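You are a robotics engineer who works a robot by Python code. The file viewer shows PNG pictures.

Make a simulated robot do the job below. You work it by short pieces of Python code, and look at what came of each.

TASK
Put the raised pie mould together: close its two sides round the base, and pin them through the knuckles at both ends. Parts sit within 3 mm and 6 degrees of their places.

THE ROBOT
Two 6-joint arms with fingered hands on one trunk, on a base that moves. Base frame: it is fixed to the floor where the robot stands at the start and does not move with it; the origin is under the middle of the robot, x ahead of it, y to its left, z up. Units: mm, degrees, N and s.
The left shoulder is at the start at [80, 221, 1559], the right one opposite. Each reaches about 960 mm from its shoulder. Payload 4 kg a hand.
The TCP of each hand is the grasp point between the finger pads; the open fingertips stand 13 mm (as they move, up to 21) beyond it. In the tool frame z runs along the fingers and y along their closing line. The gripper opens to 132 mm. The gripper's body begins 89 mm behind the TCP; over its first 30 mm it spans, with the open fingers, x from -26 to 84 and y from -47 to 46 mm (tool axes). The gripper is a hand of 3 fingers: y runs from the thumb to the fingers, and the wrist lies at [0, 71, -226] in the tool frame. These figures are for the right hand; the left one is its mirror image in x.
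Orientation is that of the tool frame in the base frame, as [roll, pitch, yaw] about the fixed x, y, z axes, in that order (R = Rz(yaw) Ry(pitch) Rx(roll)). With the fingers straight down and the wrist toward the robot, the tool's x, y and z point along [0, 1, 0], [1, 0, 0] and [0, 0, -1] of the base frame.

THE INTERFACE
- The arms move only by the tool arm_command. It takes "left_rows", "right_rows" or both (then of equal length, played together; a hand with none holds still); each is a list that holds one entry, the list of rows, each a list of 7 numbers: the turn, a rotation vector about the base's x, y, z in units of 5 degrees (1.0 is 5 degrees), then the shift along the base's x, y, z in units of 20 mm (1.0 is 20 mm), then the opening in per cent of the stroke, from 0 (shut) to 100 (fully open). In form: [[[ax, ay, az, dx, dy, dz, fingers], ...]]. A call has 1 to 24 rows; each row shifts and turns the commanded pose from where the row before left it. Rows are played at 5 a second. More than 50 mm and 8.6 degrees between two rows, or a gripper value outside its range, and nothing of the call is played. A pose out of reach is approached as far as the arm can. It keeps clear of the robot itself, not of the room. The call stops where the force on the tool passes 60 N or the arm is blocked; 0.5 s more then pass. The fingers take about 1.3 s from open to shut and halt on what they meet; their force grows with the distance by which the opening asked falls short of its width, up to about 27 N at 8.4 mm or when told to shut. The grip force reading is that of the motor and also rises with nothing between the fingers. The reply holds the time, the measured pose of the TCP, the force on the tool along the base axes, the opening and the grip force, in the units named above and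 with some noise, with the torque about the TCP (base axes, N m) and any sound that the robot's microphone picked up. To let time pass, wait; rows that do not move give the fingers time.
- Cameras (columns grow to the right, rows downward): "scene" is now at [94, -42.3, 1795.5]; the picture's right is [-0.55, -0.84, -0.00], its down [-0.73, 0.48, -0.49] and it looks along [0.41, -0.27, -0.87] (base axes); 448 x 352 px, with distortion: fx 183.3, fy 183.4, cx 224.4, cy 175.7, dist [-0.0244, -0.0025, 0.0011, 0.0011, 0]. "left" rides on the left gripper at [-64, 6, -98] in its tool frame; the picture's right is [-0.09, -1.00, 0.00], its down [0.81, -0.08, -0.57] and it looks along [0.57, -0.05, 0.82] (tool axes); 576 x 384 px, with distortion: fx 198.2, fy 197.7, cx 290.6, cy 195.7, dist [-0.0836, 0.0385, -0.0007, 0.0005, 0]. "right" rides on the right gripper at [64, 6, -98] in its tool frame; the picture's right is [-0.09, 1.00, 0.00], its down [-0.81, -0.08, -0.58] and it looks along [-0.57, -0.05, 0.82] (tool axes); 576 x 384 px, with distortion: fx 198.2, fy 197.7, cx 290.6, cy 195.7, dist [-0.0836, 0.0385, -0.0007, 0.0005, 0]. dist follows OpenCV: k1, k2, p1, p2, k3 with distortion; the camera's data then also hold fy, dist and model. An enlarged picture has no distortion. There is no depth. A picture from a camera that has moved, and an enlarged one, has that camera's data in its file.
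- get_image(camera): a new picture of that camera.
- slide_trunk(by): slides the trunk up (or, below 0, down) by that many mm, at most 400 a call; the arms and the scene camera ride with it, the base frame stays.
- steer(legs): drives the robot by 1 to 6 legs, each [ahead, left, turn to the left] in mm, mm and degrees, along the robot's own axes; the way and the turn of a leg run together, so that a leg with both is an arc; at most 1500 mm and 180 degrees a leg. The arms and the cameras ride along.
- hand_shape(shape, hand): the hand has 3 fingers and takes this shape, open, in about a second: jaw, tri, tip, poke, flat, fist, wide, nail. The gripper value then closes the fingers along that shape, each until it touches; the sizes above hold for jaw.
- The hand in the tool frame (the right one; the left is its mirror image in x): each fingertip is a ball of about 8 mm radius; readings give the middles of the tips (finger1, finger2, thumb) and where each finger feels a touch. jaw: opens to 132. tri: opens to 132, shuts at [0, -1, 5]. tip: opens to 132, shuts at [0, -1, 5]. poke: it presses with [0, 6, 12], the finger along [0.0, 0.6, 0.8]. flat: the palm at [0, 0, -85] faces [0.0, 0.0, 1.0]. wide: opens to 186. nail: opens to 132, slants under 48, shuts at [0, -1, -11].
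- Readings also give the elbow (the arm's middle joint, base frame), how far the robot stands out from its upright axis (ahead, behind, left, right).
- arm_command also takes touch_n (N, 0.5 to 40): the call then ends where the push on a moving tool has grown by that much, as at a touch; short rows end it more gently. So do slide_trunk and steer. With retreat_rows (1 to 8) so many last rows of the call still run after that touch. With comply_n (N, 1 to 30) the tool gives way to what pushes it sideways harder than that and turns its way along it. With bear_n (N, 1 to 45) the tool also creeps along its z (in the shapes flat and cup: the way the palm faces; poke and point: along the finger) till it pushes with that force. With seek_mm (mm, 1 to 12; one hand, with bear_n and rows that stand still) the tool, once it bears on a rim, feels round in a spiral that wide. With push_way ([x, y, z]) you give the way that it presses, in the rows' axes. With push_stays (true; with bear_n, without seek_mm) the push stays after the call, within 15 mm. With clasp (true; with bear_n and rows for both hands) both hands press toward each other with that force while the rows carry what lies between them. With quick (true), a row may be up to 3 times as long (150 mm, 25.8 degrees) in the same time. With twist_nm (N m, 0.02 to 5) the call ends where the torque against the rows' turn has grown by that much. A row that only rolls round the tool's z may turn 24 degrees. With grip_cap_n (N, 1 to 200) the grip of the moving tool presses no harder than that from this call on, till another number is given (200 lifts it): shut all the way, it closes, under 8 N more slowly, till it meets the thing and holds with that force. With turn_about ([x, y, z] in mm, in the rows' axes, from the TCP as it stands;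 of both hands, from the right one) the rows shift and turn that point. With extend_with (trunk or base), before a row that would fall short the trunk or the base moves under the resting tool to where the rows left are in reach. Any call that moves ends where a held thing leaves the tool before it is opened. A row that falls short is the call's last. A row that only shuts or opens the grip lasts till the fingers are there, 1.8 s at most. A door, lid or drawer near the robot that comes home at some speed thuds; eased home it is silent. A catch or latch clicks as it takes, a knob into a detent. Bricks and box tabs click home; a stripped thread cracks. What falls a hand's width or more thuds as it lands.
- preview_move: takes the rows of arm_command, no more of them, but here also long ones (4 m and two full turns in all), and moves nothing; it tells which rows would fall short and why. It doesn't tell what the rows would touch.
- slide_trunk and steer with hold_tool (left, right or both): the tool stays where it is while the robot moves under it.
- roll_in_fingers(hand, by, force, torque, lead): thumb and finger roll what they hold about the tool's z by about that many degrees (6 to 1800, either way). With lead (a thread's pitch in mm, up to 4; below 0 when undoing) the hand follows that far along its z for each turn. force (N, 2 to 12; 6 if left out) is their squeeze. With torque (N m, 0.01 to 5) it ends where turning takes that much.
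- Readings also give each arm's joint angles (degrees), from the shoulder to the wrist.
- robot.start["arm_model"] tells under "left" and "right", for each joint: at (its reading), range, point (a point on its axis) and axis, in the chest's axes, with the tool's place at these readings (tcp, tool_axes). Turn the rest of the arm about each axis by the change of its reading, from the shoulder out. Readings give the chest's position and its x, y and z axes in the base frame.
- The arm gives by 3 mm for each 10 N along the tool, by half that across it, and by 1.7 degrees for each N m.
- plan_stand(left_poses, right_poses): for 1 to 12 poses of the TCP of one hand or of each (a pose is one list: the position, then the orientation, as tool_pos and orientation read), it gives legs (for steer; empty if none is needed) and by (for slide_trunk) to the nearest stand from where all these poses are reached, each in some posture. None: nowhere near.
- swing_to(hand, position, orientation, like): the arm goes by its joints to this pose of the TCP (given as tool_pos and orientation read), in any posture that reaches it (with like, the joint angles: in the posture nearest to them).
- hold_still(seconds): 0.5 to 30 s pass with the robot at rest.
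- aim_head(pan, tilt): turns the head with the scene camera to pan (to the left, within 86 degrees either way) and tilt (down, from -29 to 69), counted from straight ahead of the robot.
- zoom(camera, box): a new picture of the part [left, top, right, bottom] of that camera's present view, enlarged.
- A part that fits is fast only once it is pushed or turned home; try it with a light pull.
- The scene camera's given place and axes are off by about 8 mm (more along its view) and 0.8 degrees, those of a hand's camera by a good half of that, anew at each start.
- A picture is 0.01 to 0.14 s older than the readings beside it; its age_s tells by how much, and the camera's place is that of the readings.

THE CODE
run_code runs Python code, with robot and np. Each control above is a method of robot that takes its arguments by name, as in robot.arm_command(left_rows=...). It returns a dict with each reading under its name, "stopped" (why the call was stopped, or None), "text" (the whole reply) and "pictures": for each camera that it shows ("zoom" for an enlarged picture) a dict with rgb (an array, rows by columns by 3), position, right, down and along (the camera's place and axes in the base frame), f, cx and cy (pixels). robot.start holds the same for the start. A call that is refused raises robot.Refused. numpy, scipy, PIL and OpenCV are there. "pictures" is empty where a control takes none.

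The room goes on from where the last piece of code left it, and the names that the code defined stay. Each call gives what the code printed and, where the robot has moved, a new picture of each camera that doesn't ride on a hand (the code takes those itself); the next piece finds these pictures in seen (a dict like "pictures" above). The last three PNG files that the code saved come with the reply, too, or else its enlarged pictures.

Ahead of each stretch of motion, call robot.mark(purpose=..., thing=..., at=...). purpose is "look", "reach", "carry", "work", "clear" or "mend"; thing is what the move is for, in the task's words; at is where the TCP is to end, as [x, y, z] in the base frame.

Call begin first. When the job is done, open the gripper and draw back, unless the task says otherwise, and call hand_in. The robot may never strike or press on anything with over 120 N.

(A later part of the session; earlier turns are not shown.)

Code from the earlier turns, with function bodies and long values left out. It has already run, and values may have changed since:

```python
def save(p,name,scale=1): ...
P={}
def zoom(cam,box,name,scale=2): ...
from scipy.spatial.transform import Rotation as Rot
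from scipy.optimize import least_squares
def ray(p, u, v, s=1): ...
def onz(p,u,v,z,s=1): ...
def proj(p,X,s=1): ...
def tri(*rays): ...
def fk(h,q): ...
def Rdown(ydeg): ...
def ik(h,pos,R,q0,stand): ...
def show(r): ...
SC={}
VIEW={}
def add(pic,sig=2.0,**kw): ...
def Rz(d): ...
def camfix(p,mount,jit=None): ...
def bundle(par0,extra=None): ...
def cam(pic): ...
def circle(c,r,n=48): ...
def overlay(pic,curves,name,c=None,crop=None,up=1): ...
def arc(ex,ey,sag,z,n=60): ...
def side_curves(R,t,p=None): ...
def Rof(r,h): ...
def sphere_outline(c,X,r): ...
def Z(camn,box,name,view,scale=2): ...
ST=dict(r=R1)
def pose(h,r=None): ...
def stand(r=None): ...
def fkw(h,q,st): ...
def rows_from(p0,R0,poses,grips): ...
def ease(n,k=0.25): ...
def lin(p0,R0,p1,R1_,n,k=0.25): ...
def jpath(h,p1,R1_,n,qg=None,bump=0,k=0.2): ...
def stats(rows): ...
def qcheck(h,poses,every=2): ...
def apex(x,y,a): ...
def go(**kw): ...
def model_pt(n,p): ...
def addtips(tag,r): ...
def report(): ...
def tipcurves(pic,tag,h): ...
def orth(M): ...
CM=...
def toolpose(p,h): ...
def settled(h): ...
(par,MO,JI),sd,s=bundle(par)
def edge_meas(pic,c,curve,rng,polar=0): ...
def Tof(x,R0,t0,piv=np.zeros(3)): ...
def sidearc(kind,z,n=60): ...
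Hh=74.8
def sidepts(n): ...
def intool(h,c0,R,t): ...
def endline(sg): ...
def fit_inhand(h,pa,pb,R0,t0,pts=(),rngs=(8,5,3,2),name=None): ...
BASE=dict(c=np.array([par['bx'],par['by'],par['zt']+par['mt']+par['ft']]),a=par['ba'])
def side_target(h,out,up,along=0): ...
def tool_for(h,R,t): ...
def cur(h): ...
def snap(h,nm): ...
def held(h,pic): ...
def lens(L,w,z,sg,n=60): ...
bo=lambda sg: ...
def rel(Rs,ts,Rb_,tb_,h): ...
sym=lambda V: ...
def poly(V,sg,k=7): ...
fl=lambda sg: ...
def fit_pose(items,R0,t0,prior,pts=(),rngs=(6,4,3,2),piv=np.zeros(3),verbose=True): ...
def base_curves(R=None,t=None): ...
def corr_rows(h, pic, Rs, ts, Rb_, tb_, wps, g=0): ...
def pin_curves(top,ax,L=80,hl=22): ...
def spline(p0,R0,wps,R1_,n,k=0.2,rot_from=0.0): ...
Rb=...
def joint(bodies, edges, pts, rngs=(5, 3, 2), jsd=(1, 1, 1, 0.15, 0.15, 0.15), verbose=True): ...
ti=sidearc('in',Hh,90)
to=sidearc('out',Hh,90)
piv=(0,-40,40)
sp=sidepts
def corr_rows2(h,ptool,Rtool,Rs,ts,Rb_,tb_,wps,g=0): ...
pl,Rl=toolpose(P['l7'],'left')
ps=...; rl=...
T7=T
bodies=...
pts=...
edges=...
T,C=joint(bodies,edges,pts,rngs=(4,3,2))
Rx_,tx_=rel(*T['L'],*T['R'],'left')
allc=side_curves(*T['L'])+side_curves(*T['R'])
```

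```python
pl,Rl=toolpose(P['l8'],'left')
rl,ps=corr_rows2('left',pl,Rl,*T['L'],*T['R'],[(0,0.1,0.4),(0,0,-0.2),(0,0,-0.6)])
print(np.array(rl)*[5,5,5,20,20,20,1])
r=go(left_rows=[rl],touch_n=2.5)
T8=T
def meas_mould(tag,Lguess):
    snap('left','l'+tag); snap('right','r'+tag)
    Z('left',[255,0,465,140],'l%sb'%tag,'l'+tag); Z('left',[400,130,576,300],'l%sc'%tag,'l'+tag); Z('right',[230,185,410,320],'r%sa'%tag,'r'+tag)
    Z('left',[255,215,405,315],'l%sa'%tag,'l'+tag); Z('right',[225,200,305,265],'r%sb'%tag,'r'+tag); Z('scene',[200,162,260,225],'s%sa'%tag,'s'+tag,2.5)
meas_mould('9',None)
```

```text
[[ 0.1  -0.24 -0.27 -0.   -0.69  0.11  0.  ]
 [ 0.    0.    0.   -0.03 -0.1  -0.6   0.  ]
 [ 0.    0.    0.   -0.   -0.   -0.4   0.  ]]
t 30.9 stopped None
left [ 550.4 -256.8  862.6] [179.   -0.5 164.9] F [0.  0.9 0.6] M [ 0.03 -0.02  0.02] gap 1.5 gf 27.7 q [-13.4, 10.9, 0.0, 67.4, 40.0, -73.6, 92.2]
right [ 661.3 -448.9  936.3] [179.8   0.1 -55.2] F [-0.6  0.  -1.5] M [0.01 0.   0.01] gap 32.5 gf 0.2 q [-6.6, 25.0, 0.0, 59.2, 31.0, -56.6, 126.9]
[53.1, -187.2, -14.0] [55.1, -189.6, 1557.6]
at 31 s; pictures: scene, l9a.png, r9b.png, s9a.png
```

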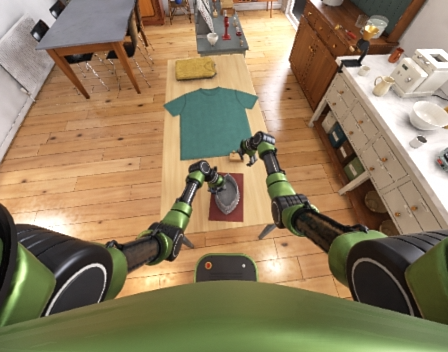

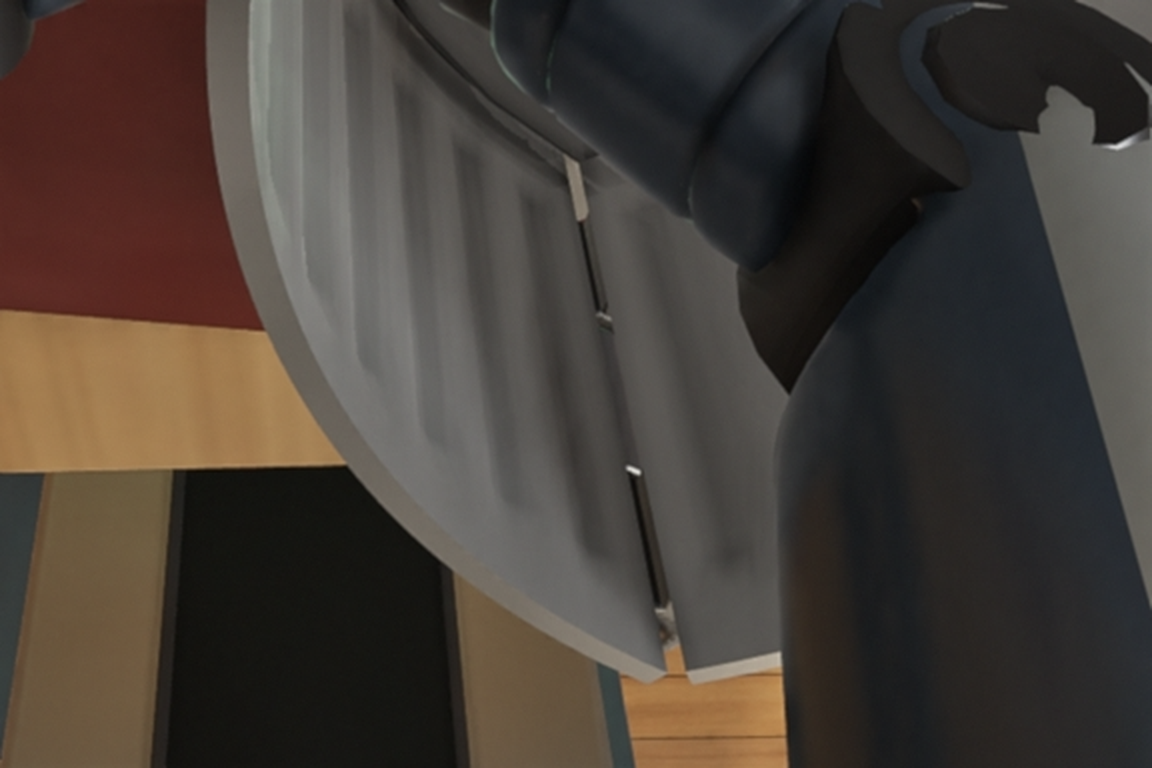

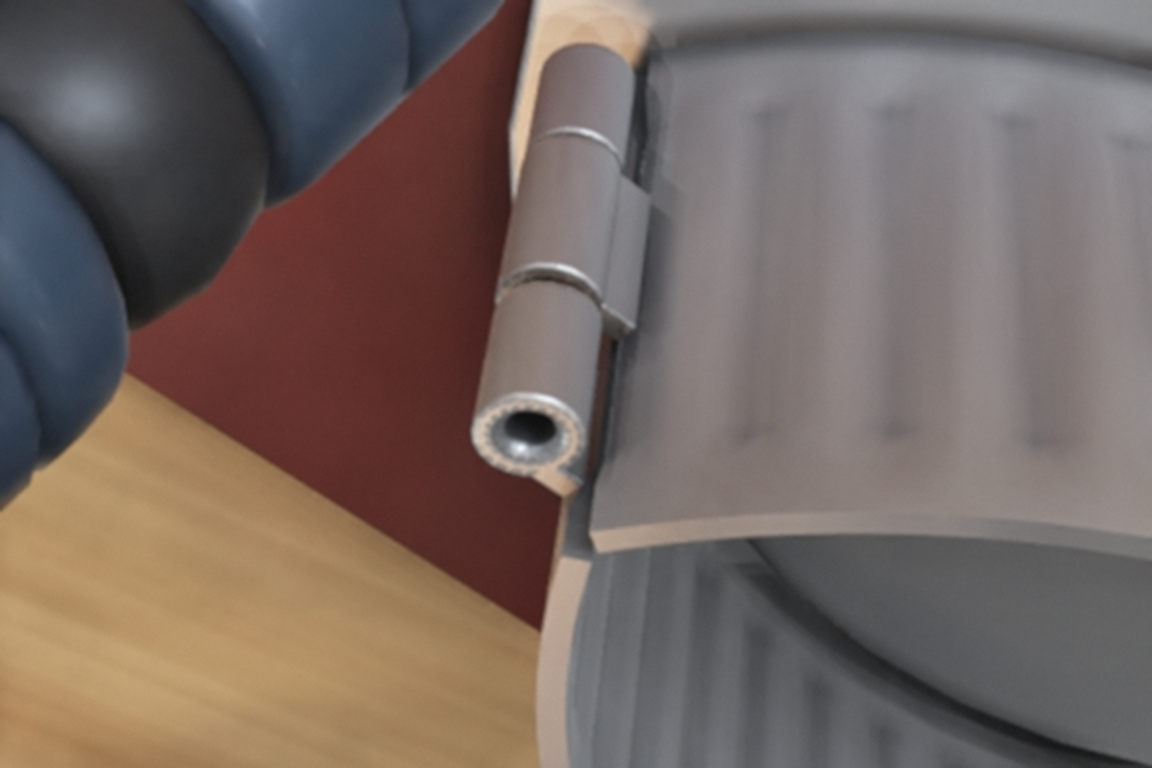

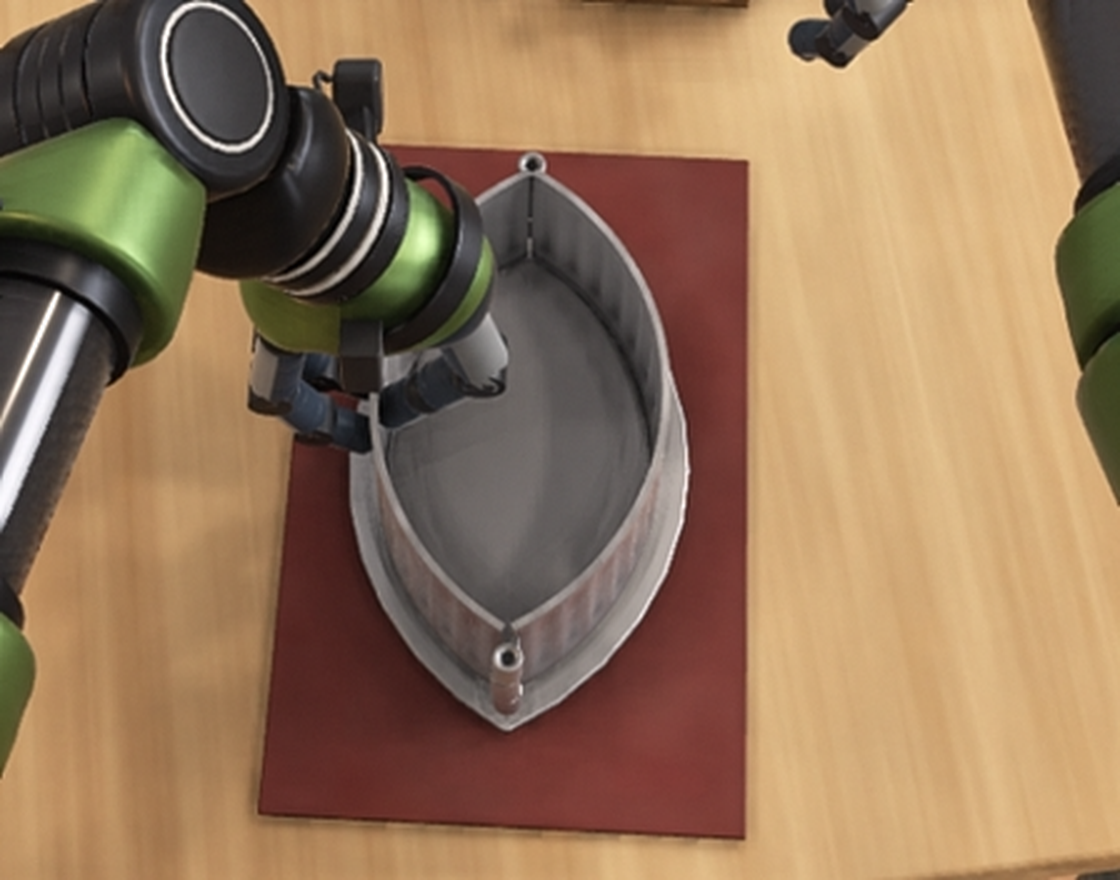

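```python
pl,Rl=cur('left')
goal=np.array([590,-120,945.])
PL=spline(pl,Rl,[pl+[0,0,25],pl+[1,3,50],pl+[12,45,75],goal],Rdown(76),12,rot_from=0.3)
rl=rows_from(pl,Rl,PL,14); print(stats(rl))
robot.mark(purpose='clear',thing='the left side of the pie mould',at=[float(x) for x in goal])
r=go(left_rows=[[[0,0,0,0,0,0,14]]+rl])
Z('right',[230,185,410,320],'r10a','r10'); Z('right',[225,200,305,265],'r10b','r10'); Z('scene',[200,162,260,225],'s10a','s10',2.5)
snap('left','l10'); save(P['l10'],'l10.png',2)
```

```text
max turn 0.3 max shift 21.6
t 35.0 stopped None
left [ 592.  -120.   945.4] [-180.    -0.1  166.2] F [ 0.6  0.2 -0.2] M [ 0.    0.   -0.01] gap 18.0 gf 0.0 q [6.1, 7.2, 0.0, 86.0, 40.0, -96.2, 87.4]
right [ 661.3 -448.7  936.3] [179.8   0.1 -55.2] F [ 0.4 -0.9  0.2] M [ 0.01  0.   -0.02] gap 32.5 gf 0.1 q [-6.6, 25.0, 0.0, 59.2, 31.0, -56.5, 126.9]
[53.1, -187.2, -14.0] [55.0, -189.1, 1557.5]
at 35 s; pictures: scene, r10b.png, s10a.png, l10.png
```

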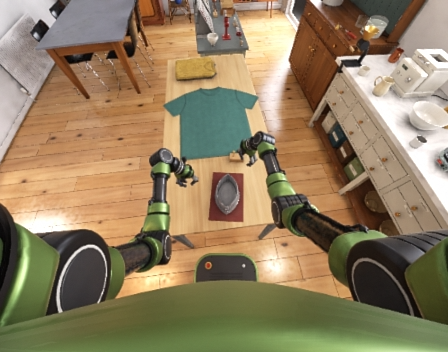

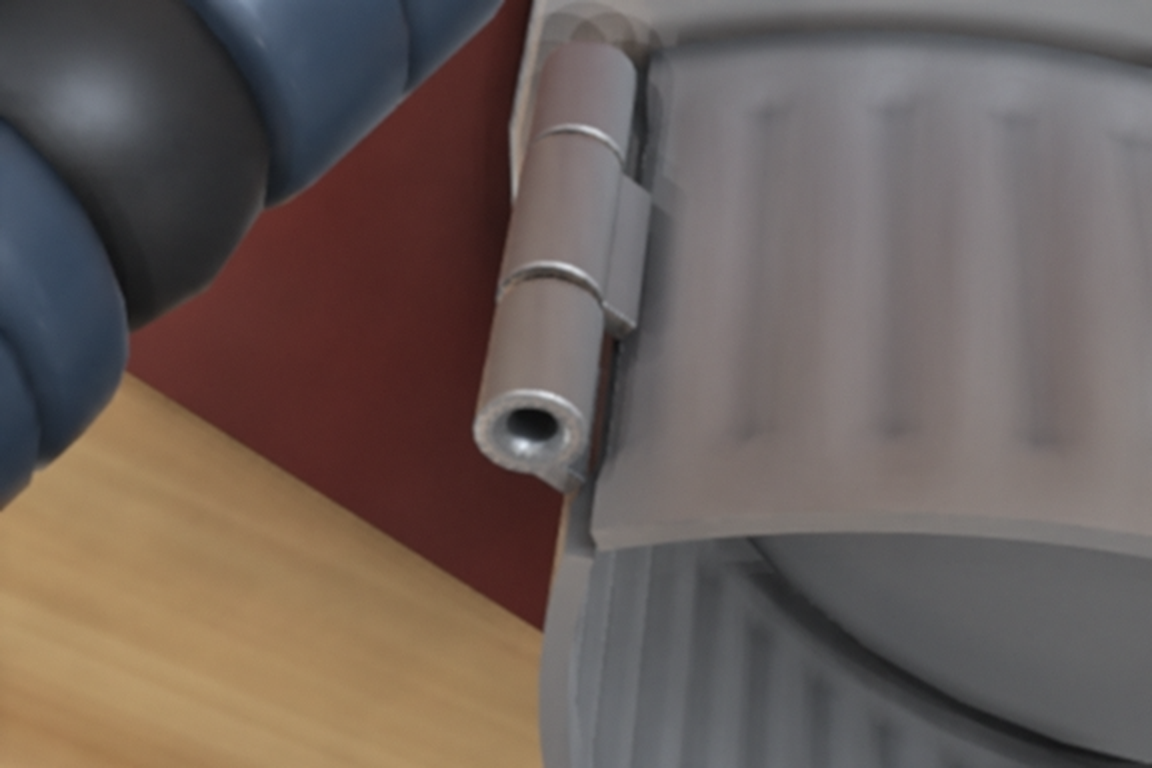

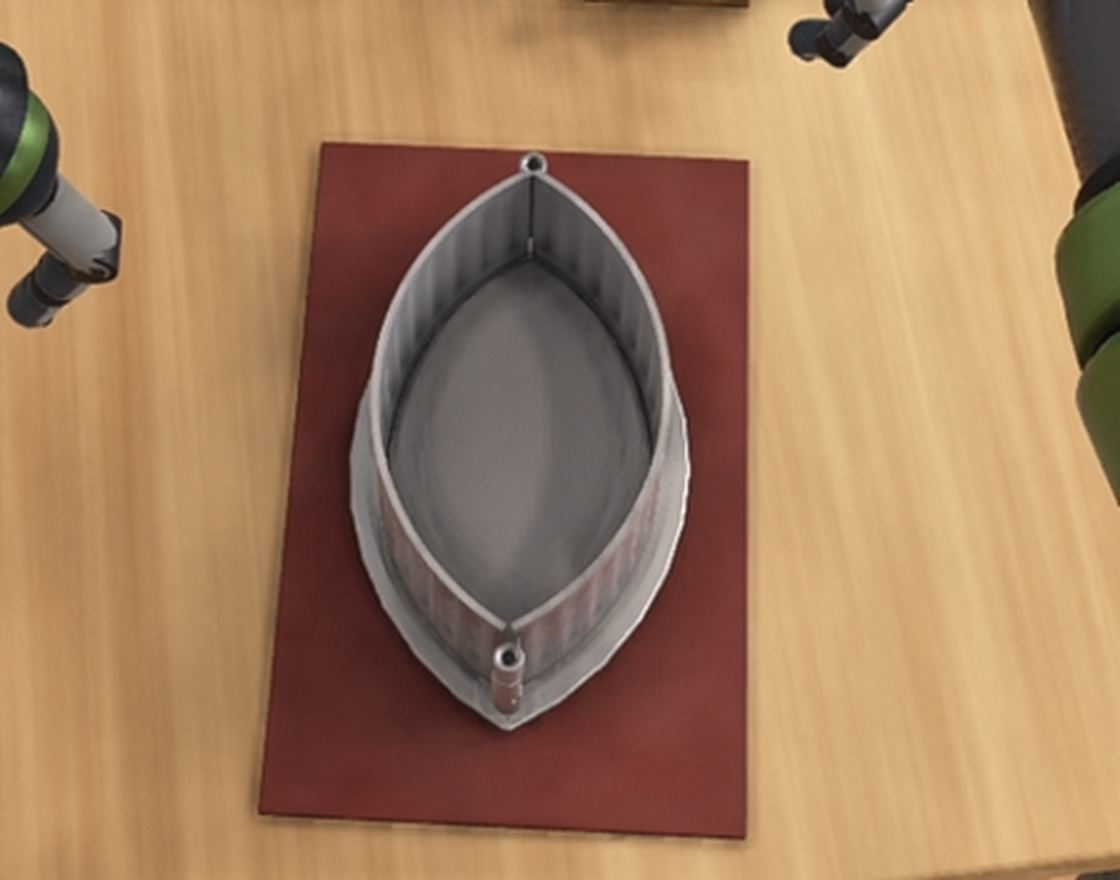

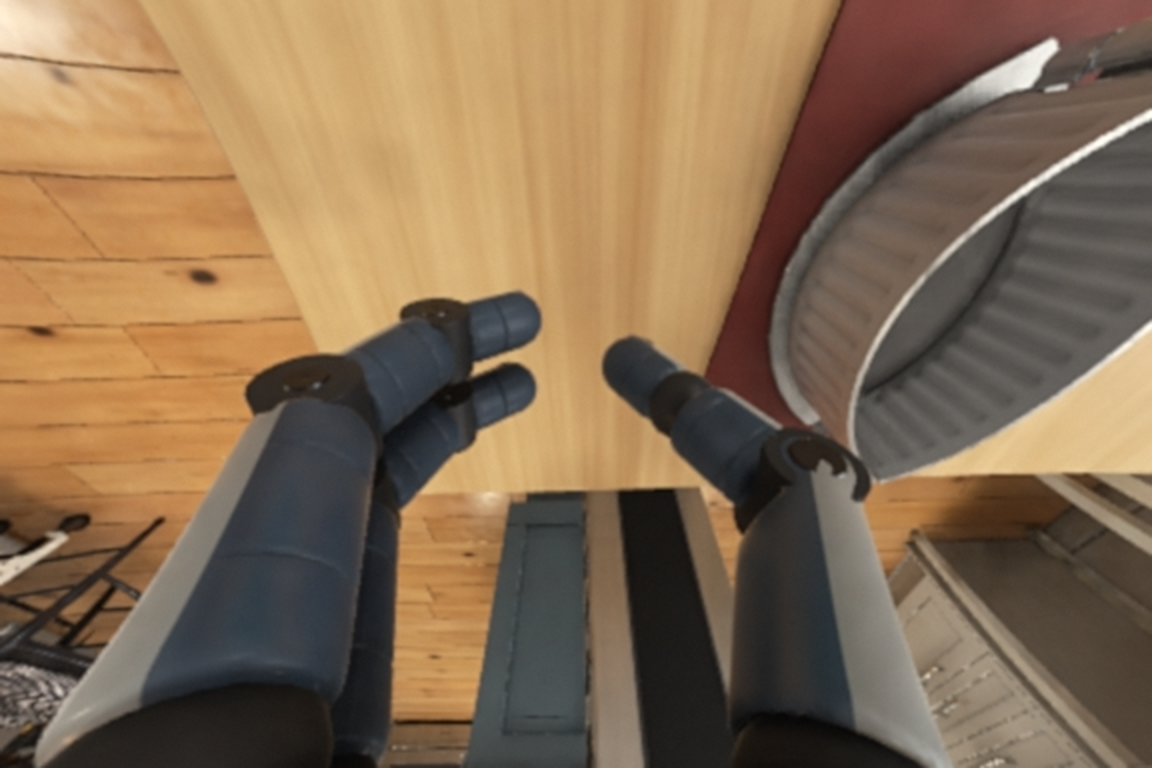

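```python
st=stand()
for d in (110,130,150):
    s2=(st[0],st[1],st[2],st[3]-d); print('down',d)
    print(' L',ik('left',*pose('left'),ST['r']['left_joint angles'],s2)[0].round(0))
    for pos,yd in [((661,-449,936),-145),((757.5,-452,881),-160),((772,-413,881),-160),((772,-413,950),-160),((636,-343,950),-150),((636,-343,890),-150),((436,-283,950),-135),((436,-283,890),-135)]:
        q,e,el=ik('right',pos,Rdown(yd),[-7,25,0,60,31,-56,127],s2); print(' R',pos,yd,q.round(0),round(e,1),el.round(0))
```

```text
down 110
 L [   6.    9.    0.  102.   43. -110.  100.]
 R (661, -449, 936) -145 [ -6.  24.   0.  79.  27. -73. 136.] 0.0 [ 264. -445. 1122.]
 R (757.5, -452, 881) -160 [ -9.  44.   0.  36.  23. -45. 144.] 0.0 [ 362. -446. 1204.]
 R (772, -413, 881) -160 [-12.  49.   0.  26.  22. -39. 146.] 0.0 [ 385. -428. 1232.]
 R (772, -413, 950) -160 [-12.  44.   0.  48.  17. -55. 153.] 0.0 [ 363. -428. 1203.]
 R (636, -343, 950) -150 [-19.  20.   0.  88.  17. -71. 155.] 0.0 [ 238. -407. 1108.]
 R (636, -343, 890) -150 [-19.  19.   0.  79.  18. -62. 152.] 0.0 [ 232. -407. 1105.]
 R (436, -283, 950) -135 [-30.  -7.   0. 121.  19. -78. 153.] 0.0 [  70. -422. 1071.]
 R (436, -283, 890) -135 [-30.  -9.   0. 112.  20. -69. 149.] 0.0 [  57. -426. 1072.]
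down 130
 L [   6.   10.    0.  104.   43. -112.  102.]
 R (661, -449, 936) -145 [ -6.  25.   0.  81.  27. -76. 138.] 0.0 [ 267. -445. 1104.]
 R (757.5, -452, 881) -160 [ -9.  42.   0.  42.  21. -49. 146.] 0.0 [ 355. -445. 1176.]
 R (772, -413, 881) -160 [-12.  46.   0.  35.  20. -45. 149.] 0.0 [ 373. -428. 1196.]
 R (772, -413, 950) -160 [-12.  43.   0.  52.  16. -58. 155.] 0.0 [ 362. -428. 1182.]
 R (636, -343, 950) -150 [-19.  20.   0.  90.  17. -74. 156.] 0.0 [ 243. -406. 1090.]
 R (636, -343, 890) -150 [-19.  19.   0.  82.  18. -65. 153.] 0.0 [ 233. -407. 1086.]
 R (436, -283, 950) -135 [-30.  -6.   0. 123.  19. -82. 154.] 0.0 [  77. -420. 1051.]
 R (436, -283, 890) -135 [-30.  -8.   0. 115.  19. -72. 151.] 0.0 [  60. -425. 1052.]
down 150
 L [   6.   11.    0.  106.   44. -114.  105.]
 R (661, -449, 936) -145 [ -6.  25.   0.  84.  26. -79. 139.] 0.0 [ 270. -446. 1086.]
 R (757.5, -452, 881) -160 [ -9.  41.   0.  48.  20. -53. 148.] 0.0 [ 351. -445. 1152.]
 R (772, -413, 881) -160 [-12.  45.   0.  41.  18. -49. 151.] 0.0 [ 367. -428. 1168.]
 R (772, -413, 950) -160 [-12.  43.   0.  55.  16. -62. 156.] 0.0 [ 362. -428. 1162.]
 R (636, -343, 950) -150 [-19.  21.   0.  92.  16. -77. 156.] 0.0 [ 247. -406. 1073.]
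 R (636, -343, 890) -150 [-19.  19.   0.  85.  17. -68. 154.] 0.0 [ 235. -407. 1067.]
 R (436, -283, 950) -135 [-30.  -5.   0. 126.  19. -85. 155.] 0.0 [  85. -418. 1031.]
 R (436, -283, 890) -135 [-30.  -8.   0. 118.  19. -75. 152.] 0.0 [  65. -424. 1032.]
at 35 s; pictures: none, as the robot has not moved
```

```python
robot.mark(purpose='reach',thing='the first pin',at=[757.5,-451.6,881])
r=robot.slide_trunk(by=-125,hold_tool='both'); ST['r']=r; show(r)
r=robot.hand_shape(shape='tri',hand='right'); ST['r']=r; show(r); print(r['right_fingertips'])
snap('right','r11'); save(P['r11'],'r11.png',2)
Z('right',[115,20,250,150],'r11a','r11')
Z('scene',[190,110,300,210],'s11a','s11',2.5)
```

```text
t 37.4 stopped None
left [ 591.8 -121.3  946.7] [-180.     0.   166.2] F [-1.  -0.2 -0.4] M [-0.01  0.03 -0.01] gap 18.0 gf 0.0 q [6.0, 9.4, 0.0, 103.9, 43.3, -111.2, 101.2]
right [ 661.4 -448.3  936.6] [179.8   0.1 -55.2] F [0.5 0.5 0.7] M [ 0.03 -0.01 -0.01] gap 32.5 gf 0.1 q [-6.6, 24.3, 0.0, 80.8, 26.4, -74.9, 137.9]
[53.1, -187.2, -14.0] [55.0, -187.9, 1436.9]
t 38.2 stopped None
left [ 591.7 -120.   945.1] [-180.    -0.1  166.2] F [ 0.4  0.2 -0.1] M [-0.01  0.01 -0.02] gap 18.0 gf 0.0 q [6.0, 9.4, 0.0, 103.7, 43.3, -111.2, 101.1]
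right [ 661.3 -448.3  936.3] [179.8   0.1 -55.2] F [-1.1 -0.5 -0.3] M [ 0.   -0.01  0.02] gap 131.5 gf 0.1 q [-6.6, 24.4, 0.0, 80.7, 26.4, -74.9, 137.9]
[53.1, -187.2, -14.0] [54.8, -187.9, 1436.8]
[[12.2, 73.5, 6.1], [-11.6, 72.5, 5.4], [-0.2, -73.6, 4.9]]
at 38 s; pictures: scene, r11.png, r11a.png, s11a.png
```

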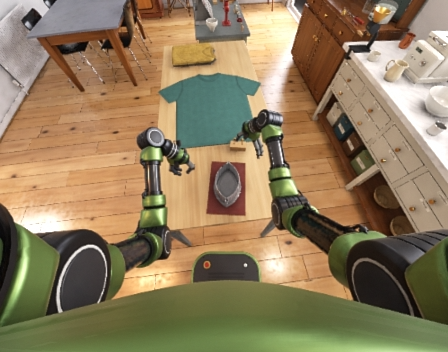

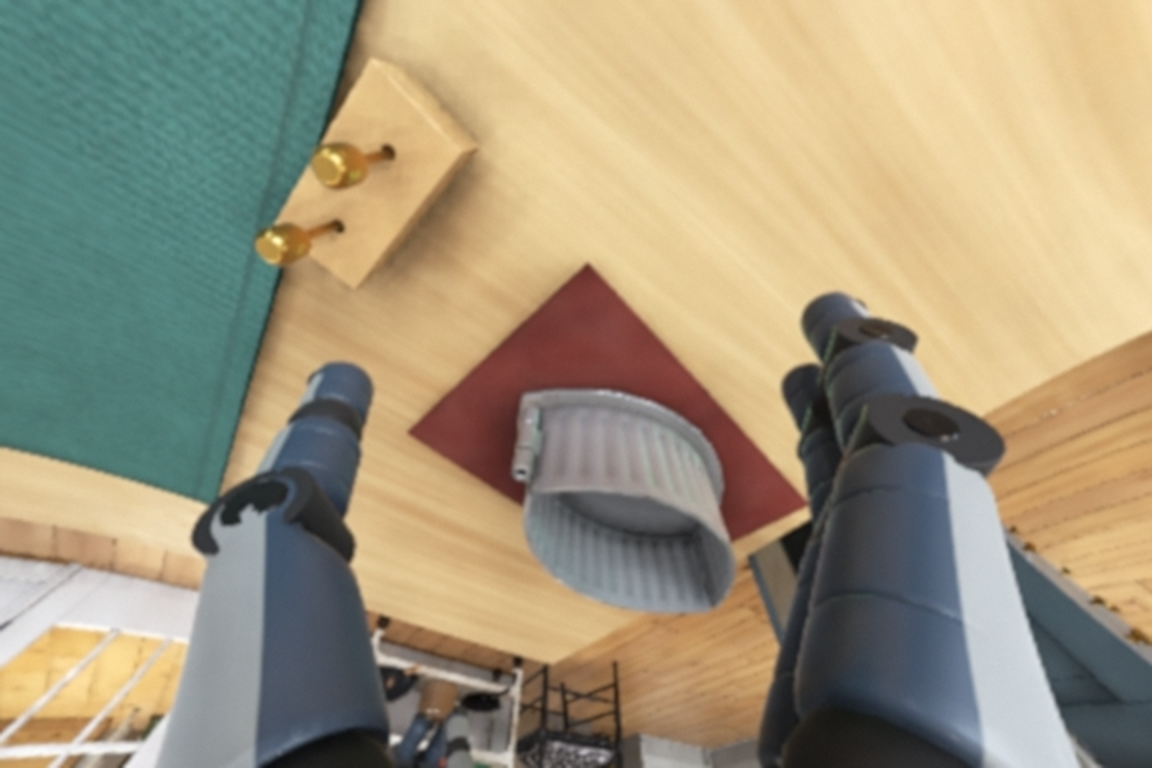

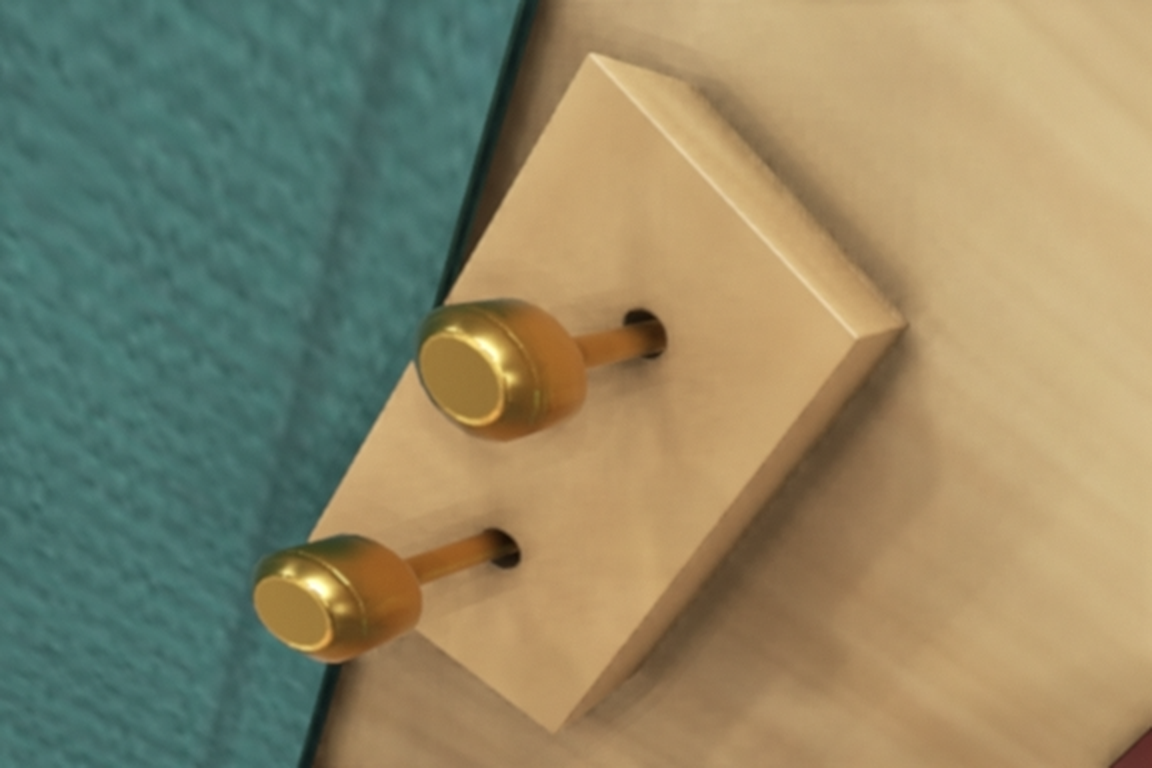

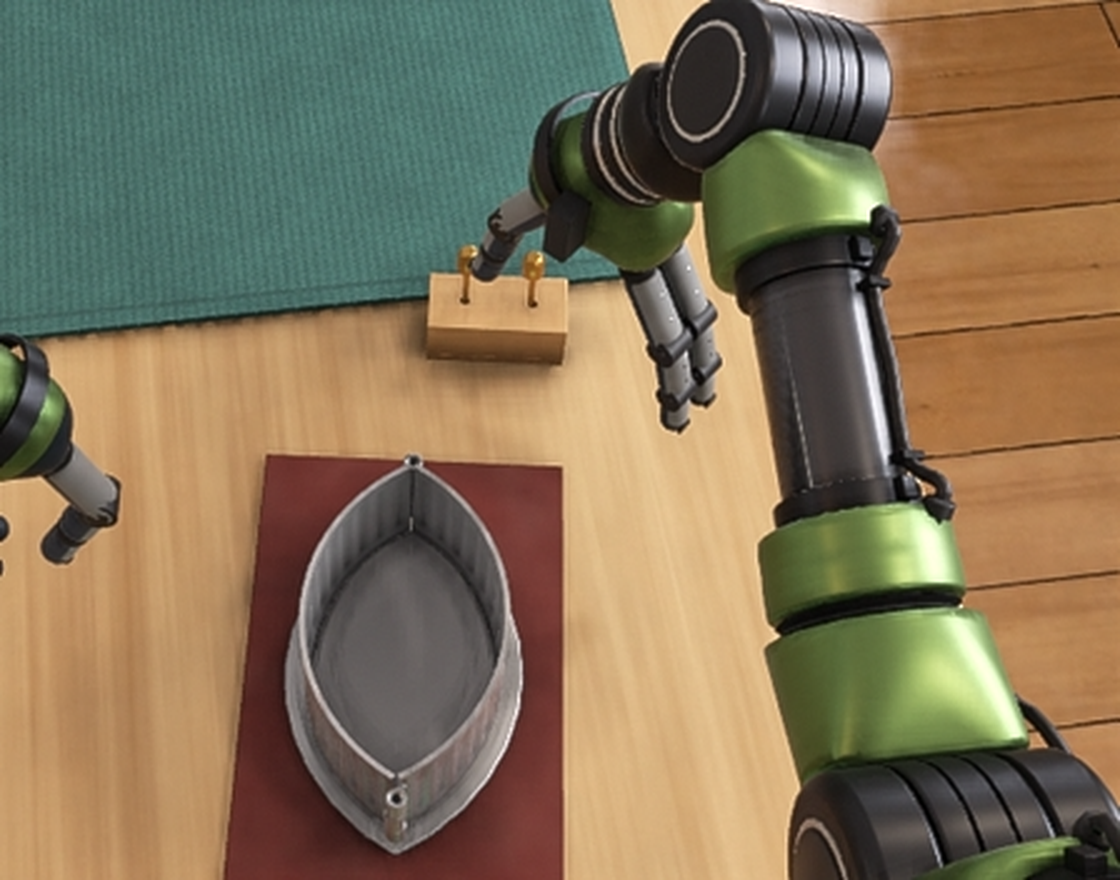

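```python
c=cam('r11a')
for k,uv in(('r',(461,378)),('l',(293,612))):
    print(k,onz(c,*uv,884.9,2),par['p_%sX'%k],par['p_%sY'%k], tri(ray(c,*uv,2),ray(cam('s6p'),*{'r':(687,261),'l':(449,238)}[k],2.5),ray(cam('zl_pins'),*{'r':(338,353),'l':(428,634)}[k],2)))
pr,Rr=cur('right'); goal=np.array([757.5,-451.6,908])
PR=spline(pr,Rr,[[715,-450,932],[748,-451,920],goal],Rdown(-160),9)
rr=rows_from(pr,Rr,PR,list(np.linspace(85,21,7))+[21,21]); print(stats(rr))
r=go(right_rows=[rr]); print(r['right_fingertips'])
snap('right','r12'); Z('right',[210,110,390,230],'r12a','r12'); Z('scene',[215,120,275,170],'s12a','s12',2.5)
```

```text
r [ 755.75 -452.43  884.9 ] 757.4723258507165 -451.6170831984787 (array([ 757.08, -451.68,  884.57]), [1.168934455414111, 0.8209713889195721, 0.3917435485919489])
l [ 769.75 -414.72  884.9 ] 772.1212579984964 -413.0050732609889 (array([ 771.62, -413.32,  884.29]), [1.459350622698725, 0.7486482871469237, 0.7373766858192857])
max turn 1.9 max shift 14.3
t 40.8 stopped None
left [ 591.6 -119.8  945. ] [-180.    -0.1  166.2] F [-0.4 -0.4  0.3] M [-0.02  0.02 -0.01] gap 18.0 gf 0.0 q [6.0, 9.4, 0.0, 103.8, 43.3, -111.2, 101.1]
right [ 758.2 -452.   908.2] [-180.    -0.3  -70.1] F [ 0.  -0.9  0.6] M [-0.02  0.    0.01] gap 26.2 gf 0.1 q [-8.8, 40.6, 0.0, 48.9, 19.6, -53.6, 148.2]
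[53.1, -187.2, -14.0] [55.2, -187.9, 1436.8]
[[12.6, 21.5, 5.0], [-11.9, 20.2, 4.6], [0.0, -22.1, 3.8]]
at 41 s; pictures: scene, r12a.png, s12a.png
```

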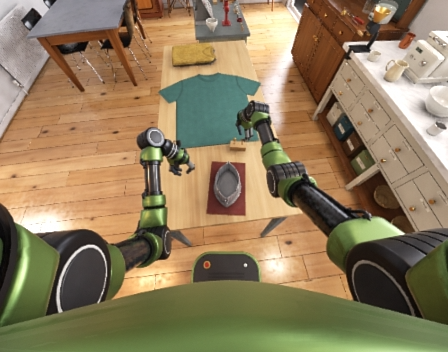

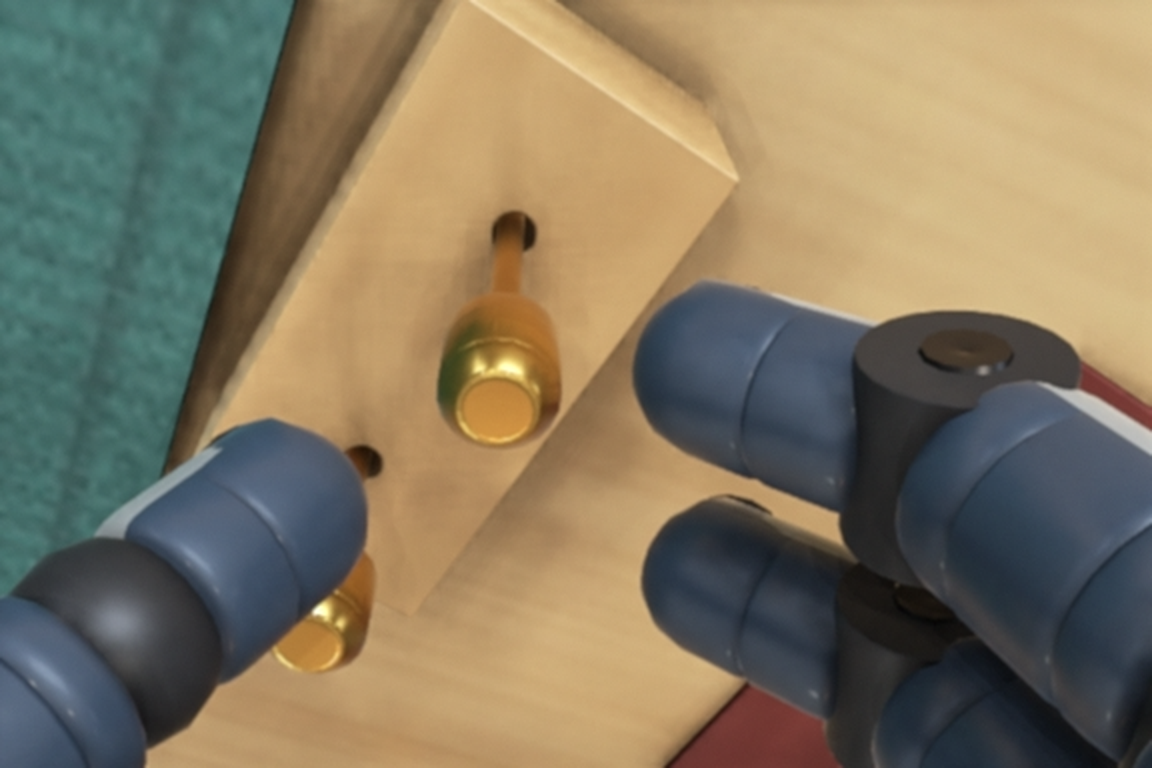

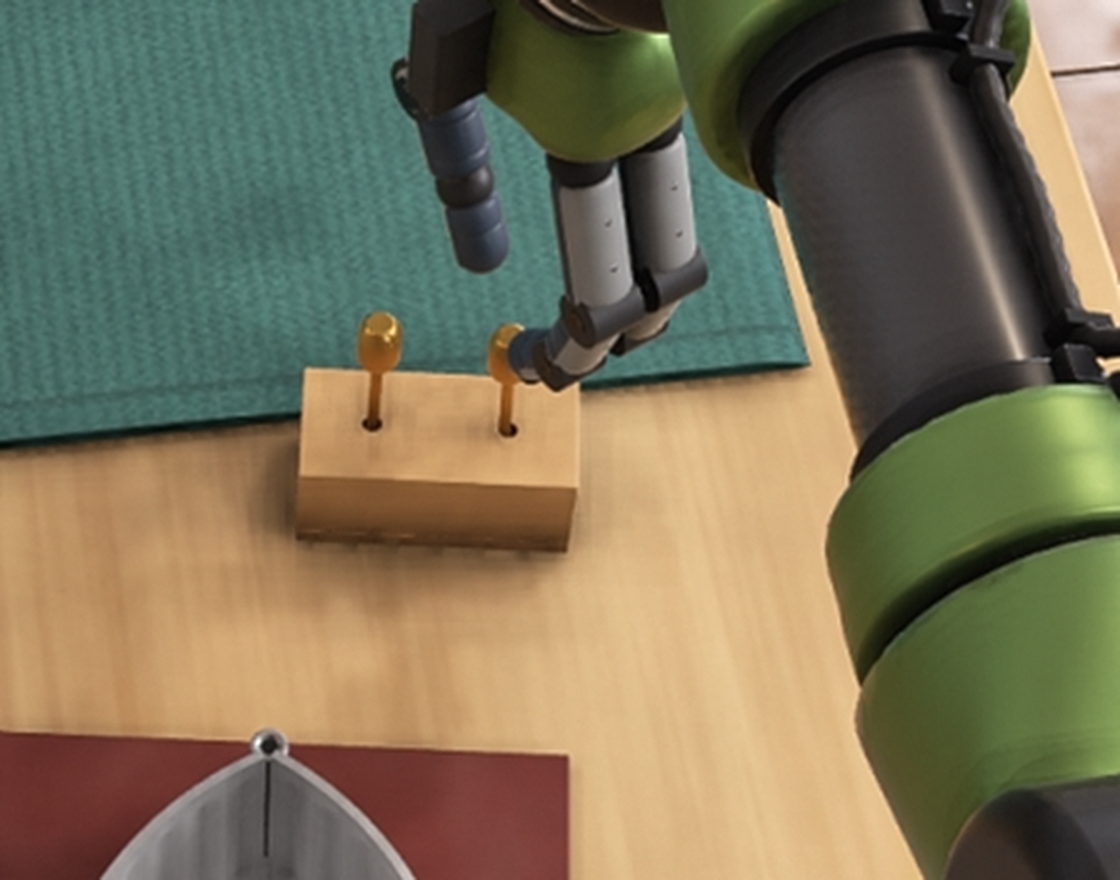

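```python
c=cam('r12a'); top=onz(c,497,408,884.6,2); hole=onz(c,514,232,837,2); pt,Rt=toolpose(P['r12a'],'right')
print(top,hole,'in tool',Rt.T@(top-pt),Rt.T@(hole-pt))
for n_,uv in(('f1',(707,368)),('f2',(708,572)),('th',(292,497))):
    o_,d_=ray(c,*uv,2); o_=Rt.T@(o_-pt); d_=Rt.T@d_; print(n_,o_+d_*(4.5-o_[2])/d_[2])
aim=top*0.6+np.r_[hole[:2],884.6]*0.4
Rg=Rdown(-160); goal=aim-Rg@[0.3,2.2,-3.5]
rr=rows_from(pt,Rt,lin(pt,Rt,goal,Rg,5),[21,20,19,18,17]); print(goal,np.array(rr)[:,3:6].sum(0)*20)
r=go(right_rows=[rr])
Z('right',[210,110,390,230],'r13a','r13')
```

```text
[ 755.74 -450.08  884.6 ] [ 754.36 -452.69  837.  ] in tool [-2.1  -0.7  24.24] [-0.3   1.45 71.85]
f1 [11.13 19.67  4.5 ]
f2 [-11.78  19.94   4.5 ]
th [  0.64 -20.13   4.5 ]
[ 757.15 -450.09  881.1 ] [  1.36   2.11 -27.75]
t 43.1 stopped None
left [ 591.7 -119.9  944.9] [-180.    -0.1  166.2] F [ 0.7 -0.5  1. ] M [-0.01  0.01  0.03] gap 18.0 gf 0.1 q [6.0, 9.4, 0.0, 103.8, 43.3, -111.2, 101.1]
right [ 759.9 -451.3  877.9] [-179.7    0.2  -69.9] F [-1.  -0.2  0.4] M [ 0.   -0.03  0.  ] gap 20.6 gf 0.1 q [-8.9, 42.4, 0.0, 40.8, 21.9, -47.7, 145.3]
[53.1, -187.2, -14.0] [55.4, -187.9, 1436.8]
at 43 s; pictures: scene, r13a.png
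```

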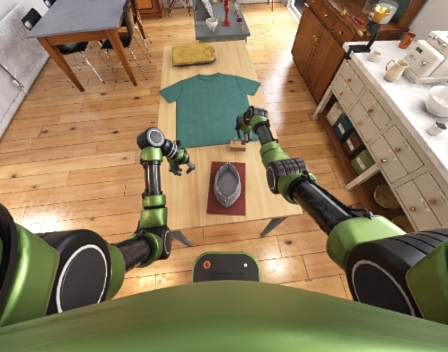

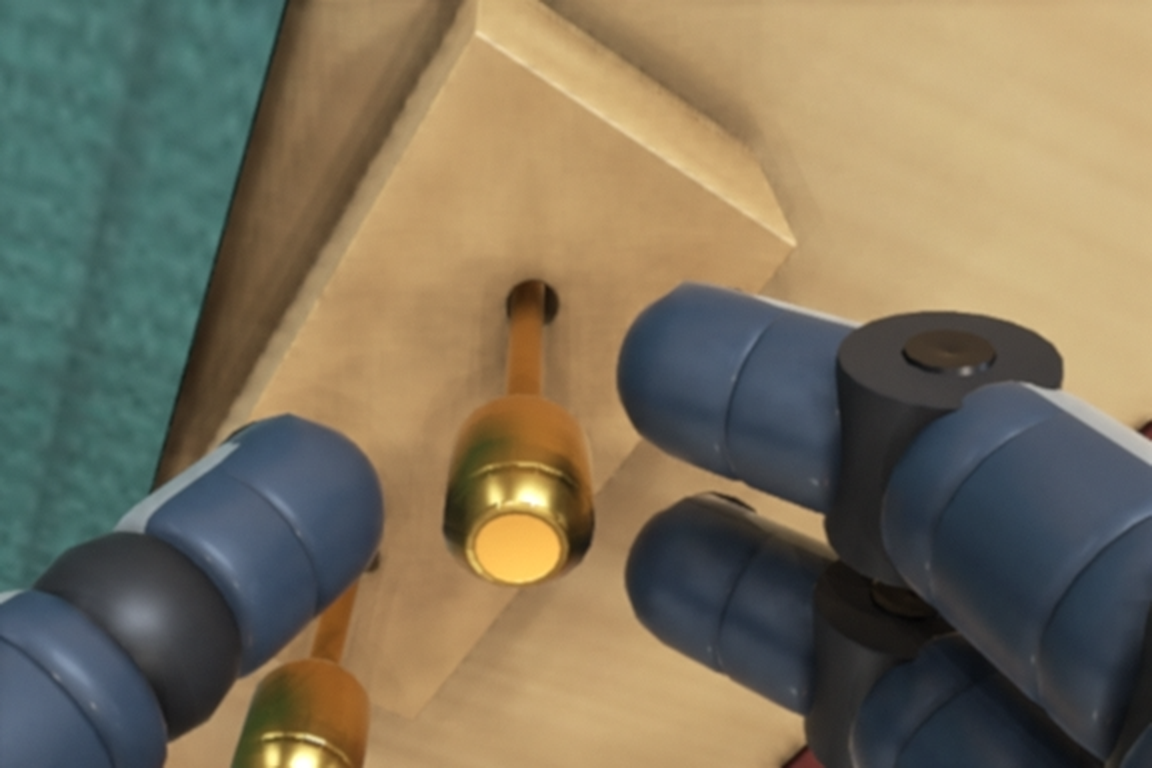

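```python
WP={k:model_pt(k,par) for k in('k_fr','k_nr','k_nl','h_r','h_l','kb_nr')}; WP['p_r']=np.array([757.2,-451.6,884.6]); WP['p_l']=np.array([771.8,-413.2,884.6])
def locate(pic,obs,h='right',W=WP):
    def f(j):
        c=camfix(P[pic],MO[h],j)
        return np.r_[j/[2,2,2,.15,.15,.15],np.concatenate([(proj(c,W[k],SC[pic])[0]-uv)/3 for k,uv in obs.items()])]
    s=least_squares(f,np.zeros(6)); j=s.x; p,R=toolpose(P[pic],h)
    R2_=Rot.from_rotvec(np.radians(j[3:])).as_matrix()@R; p2=P[pic]['position']+j[:3]-R2_@CM[h][0]
    print('jit',j,'res',s.fun[6:].round(1),'tool',p2); return p2,R2_,camfix(P[pic],MO[h],j)
p,R,c=locate('r12a',dict(k_nr=(738,179),k_nl=(414,613),h_r=(514,232),p_r=(497,408),p_l=(307,645)))
print(R.T@(WP['p_r']-p))
p,R,c=locate('r13a',dict(k_fr=(477,33),k_nr=(795,243),k_nl=(414,717),h_r=(532,302),p_r=(517,547)))
print(R.T@(WP['p_r']-p),R.T@(WP['h_r']-p))
```

```text
jit [ 1.5  -0.69 -1.48  0.03 -0.19 -0.02] res [-1.  -0.  -1.3  0.5 -1.7 -0.8  2.   0.2  0.9  0. ] tool [ 757.63 -452.82  907.35]
[-1.4   0.04 22.74]
jit [ 0.08 -0.68  0.69  0.06 -0.17 -0.02] res [-0.7 -0.9 -1.   0.9 -0.5  0.2 -1.4 -0.   2.7  0. ] tool [ 759.48 -451.19  879.53]
[-0.41  2.25 -5.08] [ 2.03  3.26 42.47]
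at 43 s; pictures: none, as the robot has not moved
```

```python
r=go(right_rows=[[[0,0,0,0,0,1.3/20,12],[0,0,0,0,0,0,0]]],grip_cap_n=8); print(r['right_fingertips'],r.get('right_touch'))
Z('right',[210,110,390,230],'r14a','r14')
if r['right_finger_force']>4:
    robot.mark(purpose='carry',thing='the first pin',at=[636,-343,962])
    r=go(right_rows=[[[0,0,0,0,0,d/20,0] for d in (3,7,10,12,12,9,5)]]); print(r['right_fingertips'],r.get('right_touch'))
    Z('right',[210,90,390,210],'r15a','r15'); Z('scene',[215,110,275,160],'s15a','s15',2.5)
```

```text
t 44.7 stopped None
left [ 591.7 -119.9  944.9] [-180.    -0.1  166.2] F [-0.1 -0.6  0.4] M [ 0.   -0.01  0.  ] gap 18.0 gf 0.0 q [6.0, 9.4, 0.0, 103.8, 43.3, -111.2, 101.1]
right [ 759.1 -451.4  880.8] [-179.8    0.2  -70. ] F [0.5 0.4 0.1] M [ 0.01  0.06 -0.04] gap 4.7 gf 7.7 q [-8.9, 42.2, 0.0, 41.5, 21.7, -48.2, 145.6]
[53.1, -187.2, -14.0] [55.4, -188.0, 1436.8]
[[11.6, 12.5, 4.4], [-11.8, 7.1, 3.6], [-0.6, -7.6, 2.8]] [[6.9, 8.8, 5.8], [-5.1, 5.9, 4.1], [0.8, -2.3, 2.7]]
t 46.7 stopped None
left [ 591.8 -119.9  944.9] [-180.    -0.1  166.2] F [-0.1  0.6  0.8] M [ 0.   -0.01 -0.03] gap 18.0 gf 0.0 q [6.0, 9.4, 0.0, 103.8, 43.3, -111.2, 101.1]
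right [ 759.3 -450.1  939.9] [-179.7    0.2  -70. ] F [-0.2 -0.4 -0.1] M [-0.02  0.01  0.01] gap 4.7 gf 7.8 q [-8.9, 40.3, 0.0, 54.5, 18.9, -58.6, 150.4]
[53.1, -187.2, -14.0] [55.4, -187.9, 1436.8]
[[11.6, 12.5, 4.4], [-11.8, 7.1, 3.6], [-0.6, -7.6, 2.8]] [[7.0, 9.1, 5.1], [-5.3, 5.7, 3.7], [-0.2, -2.0, 4.0]]
at 47 s; pictures: scene, r14a.png, r15a.png, s15a.png
```

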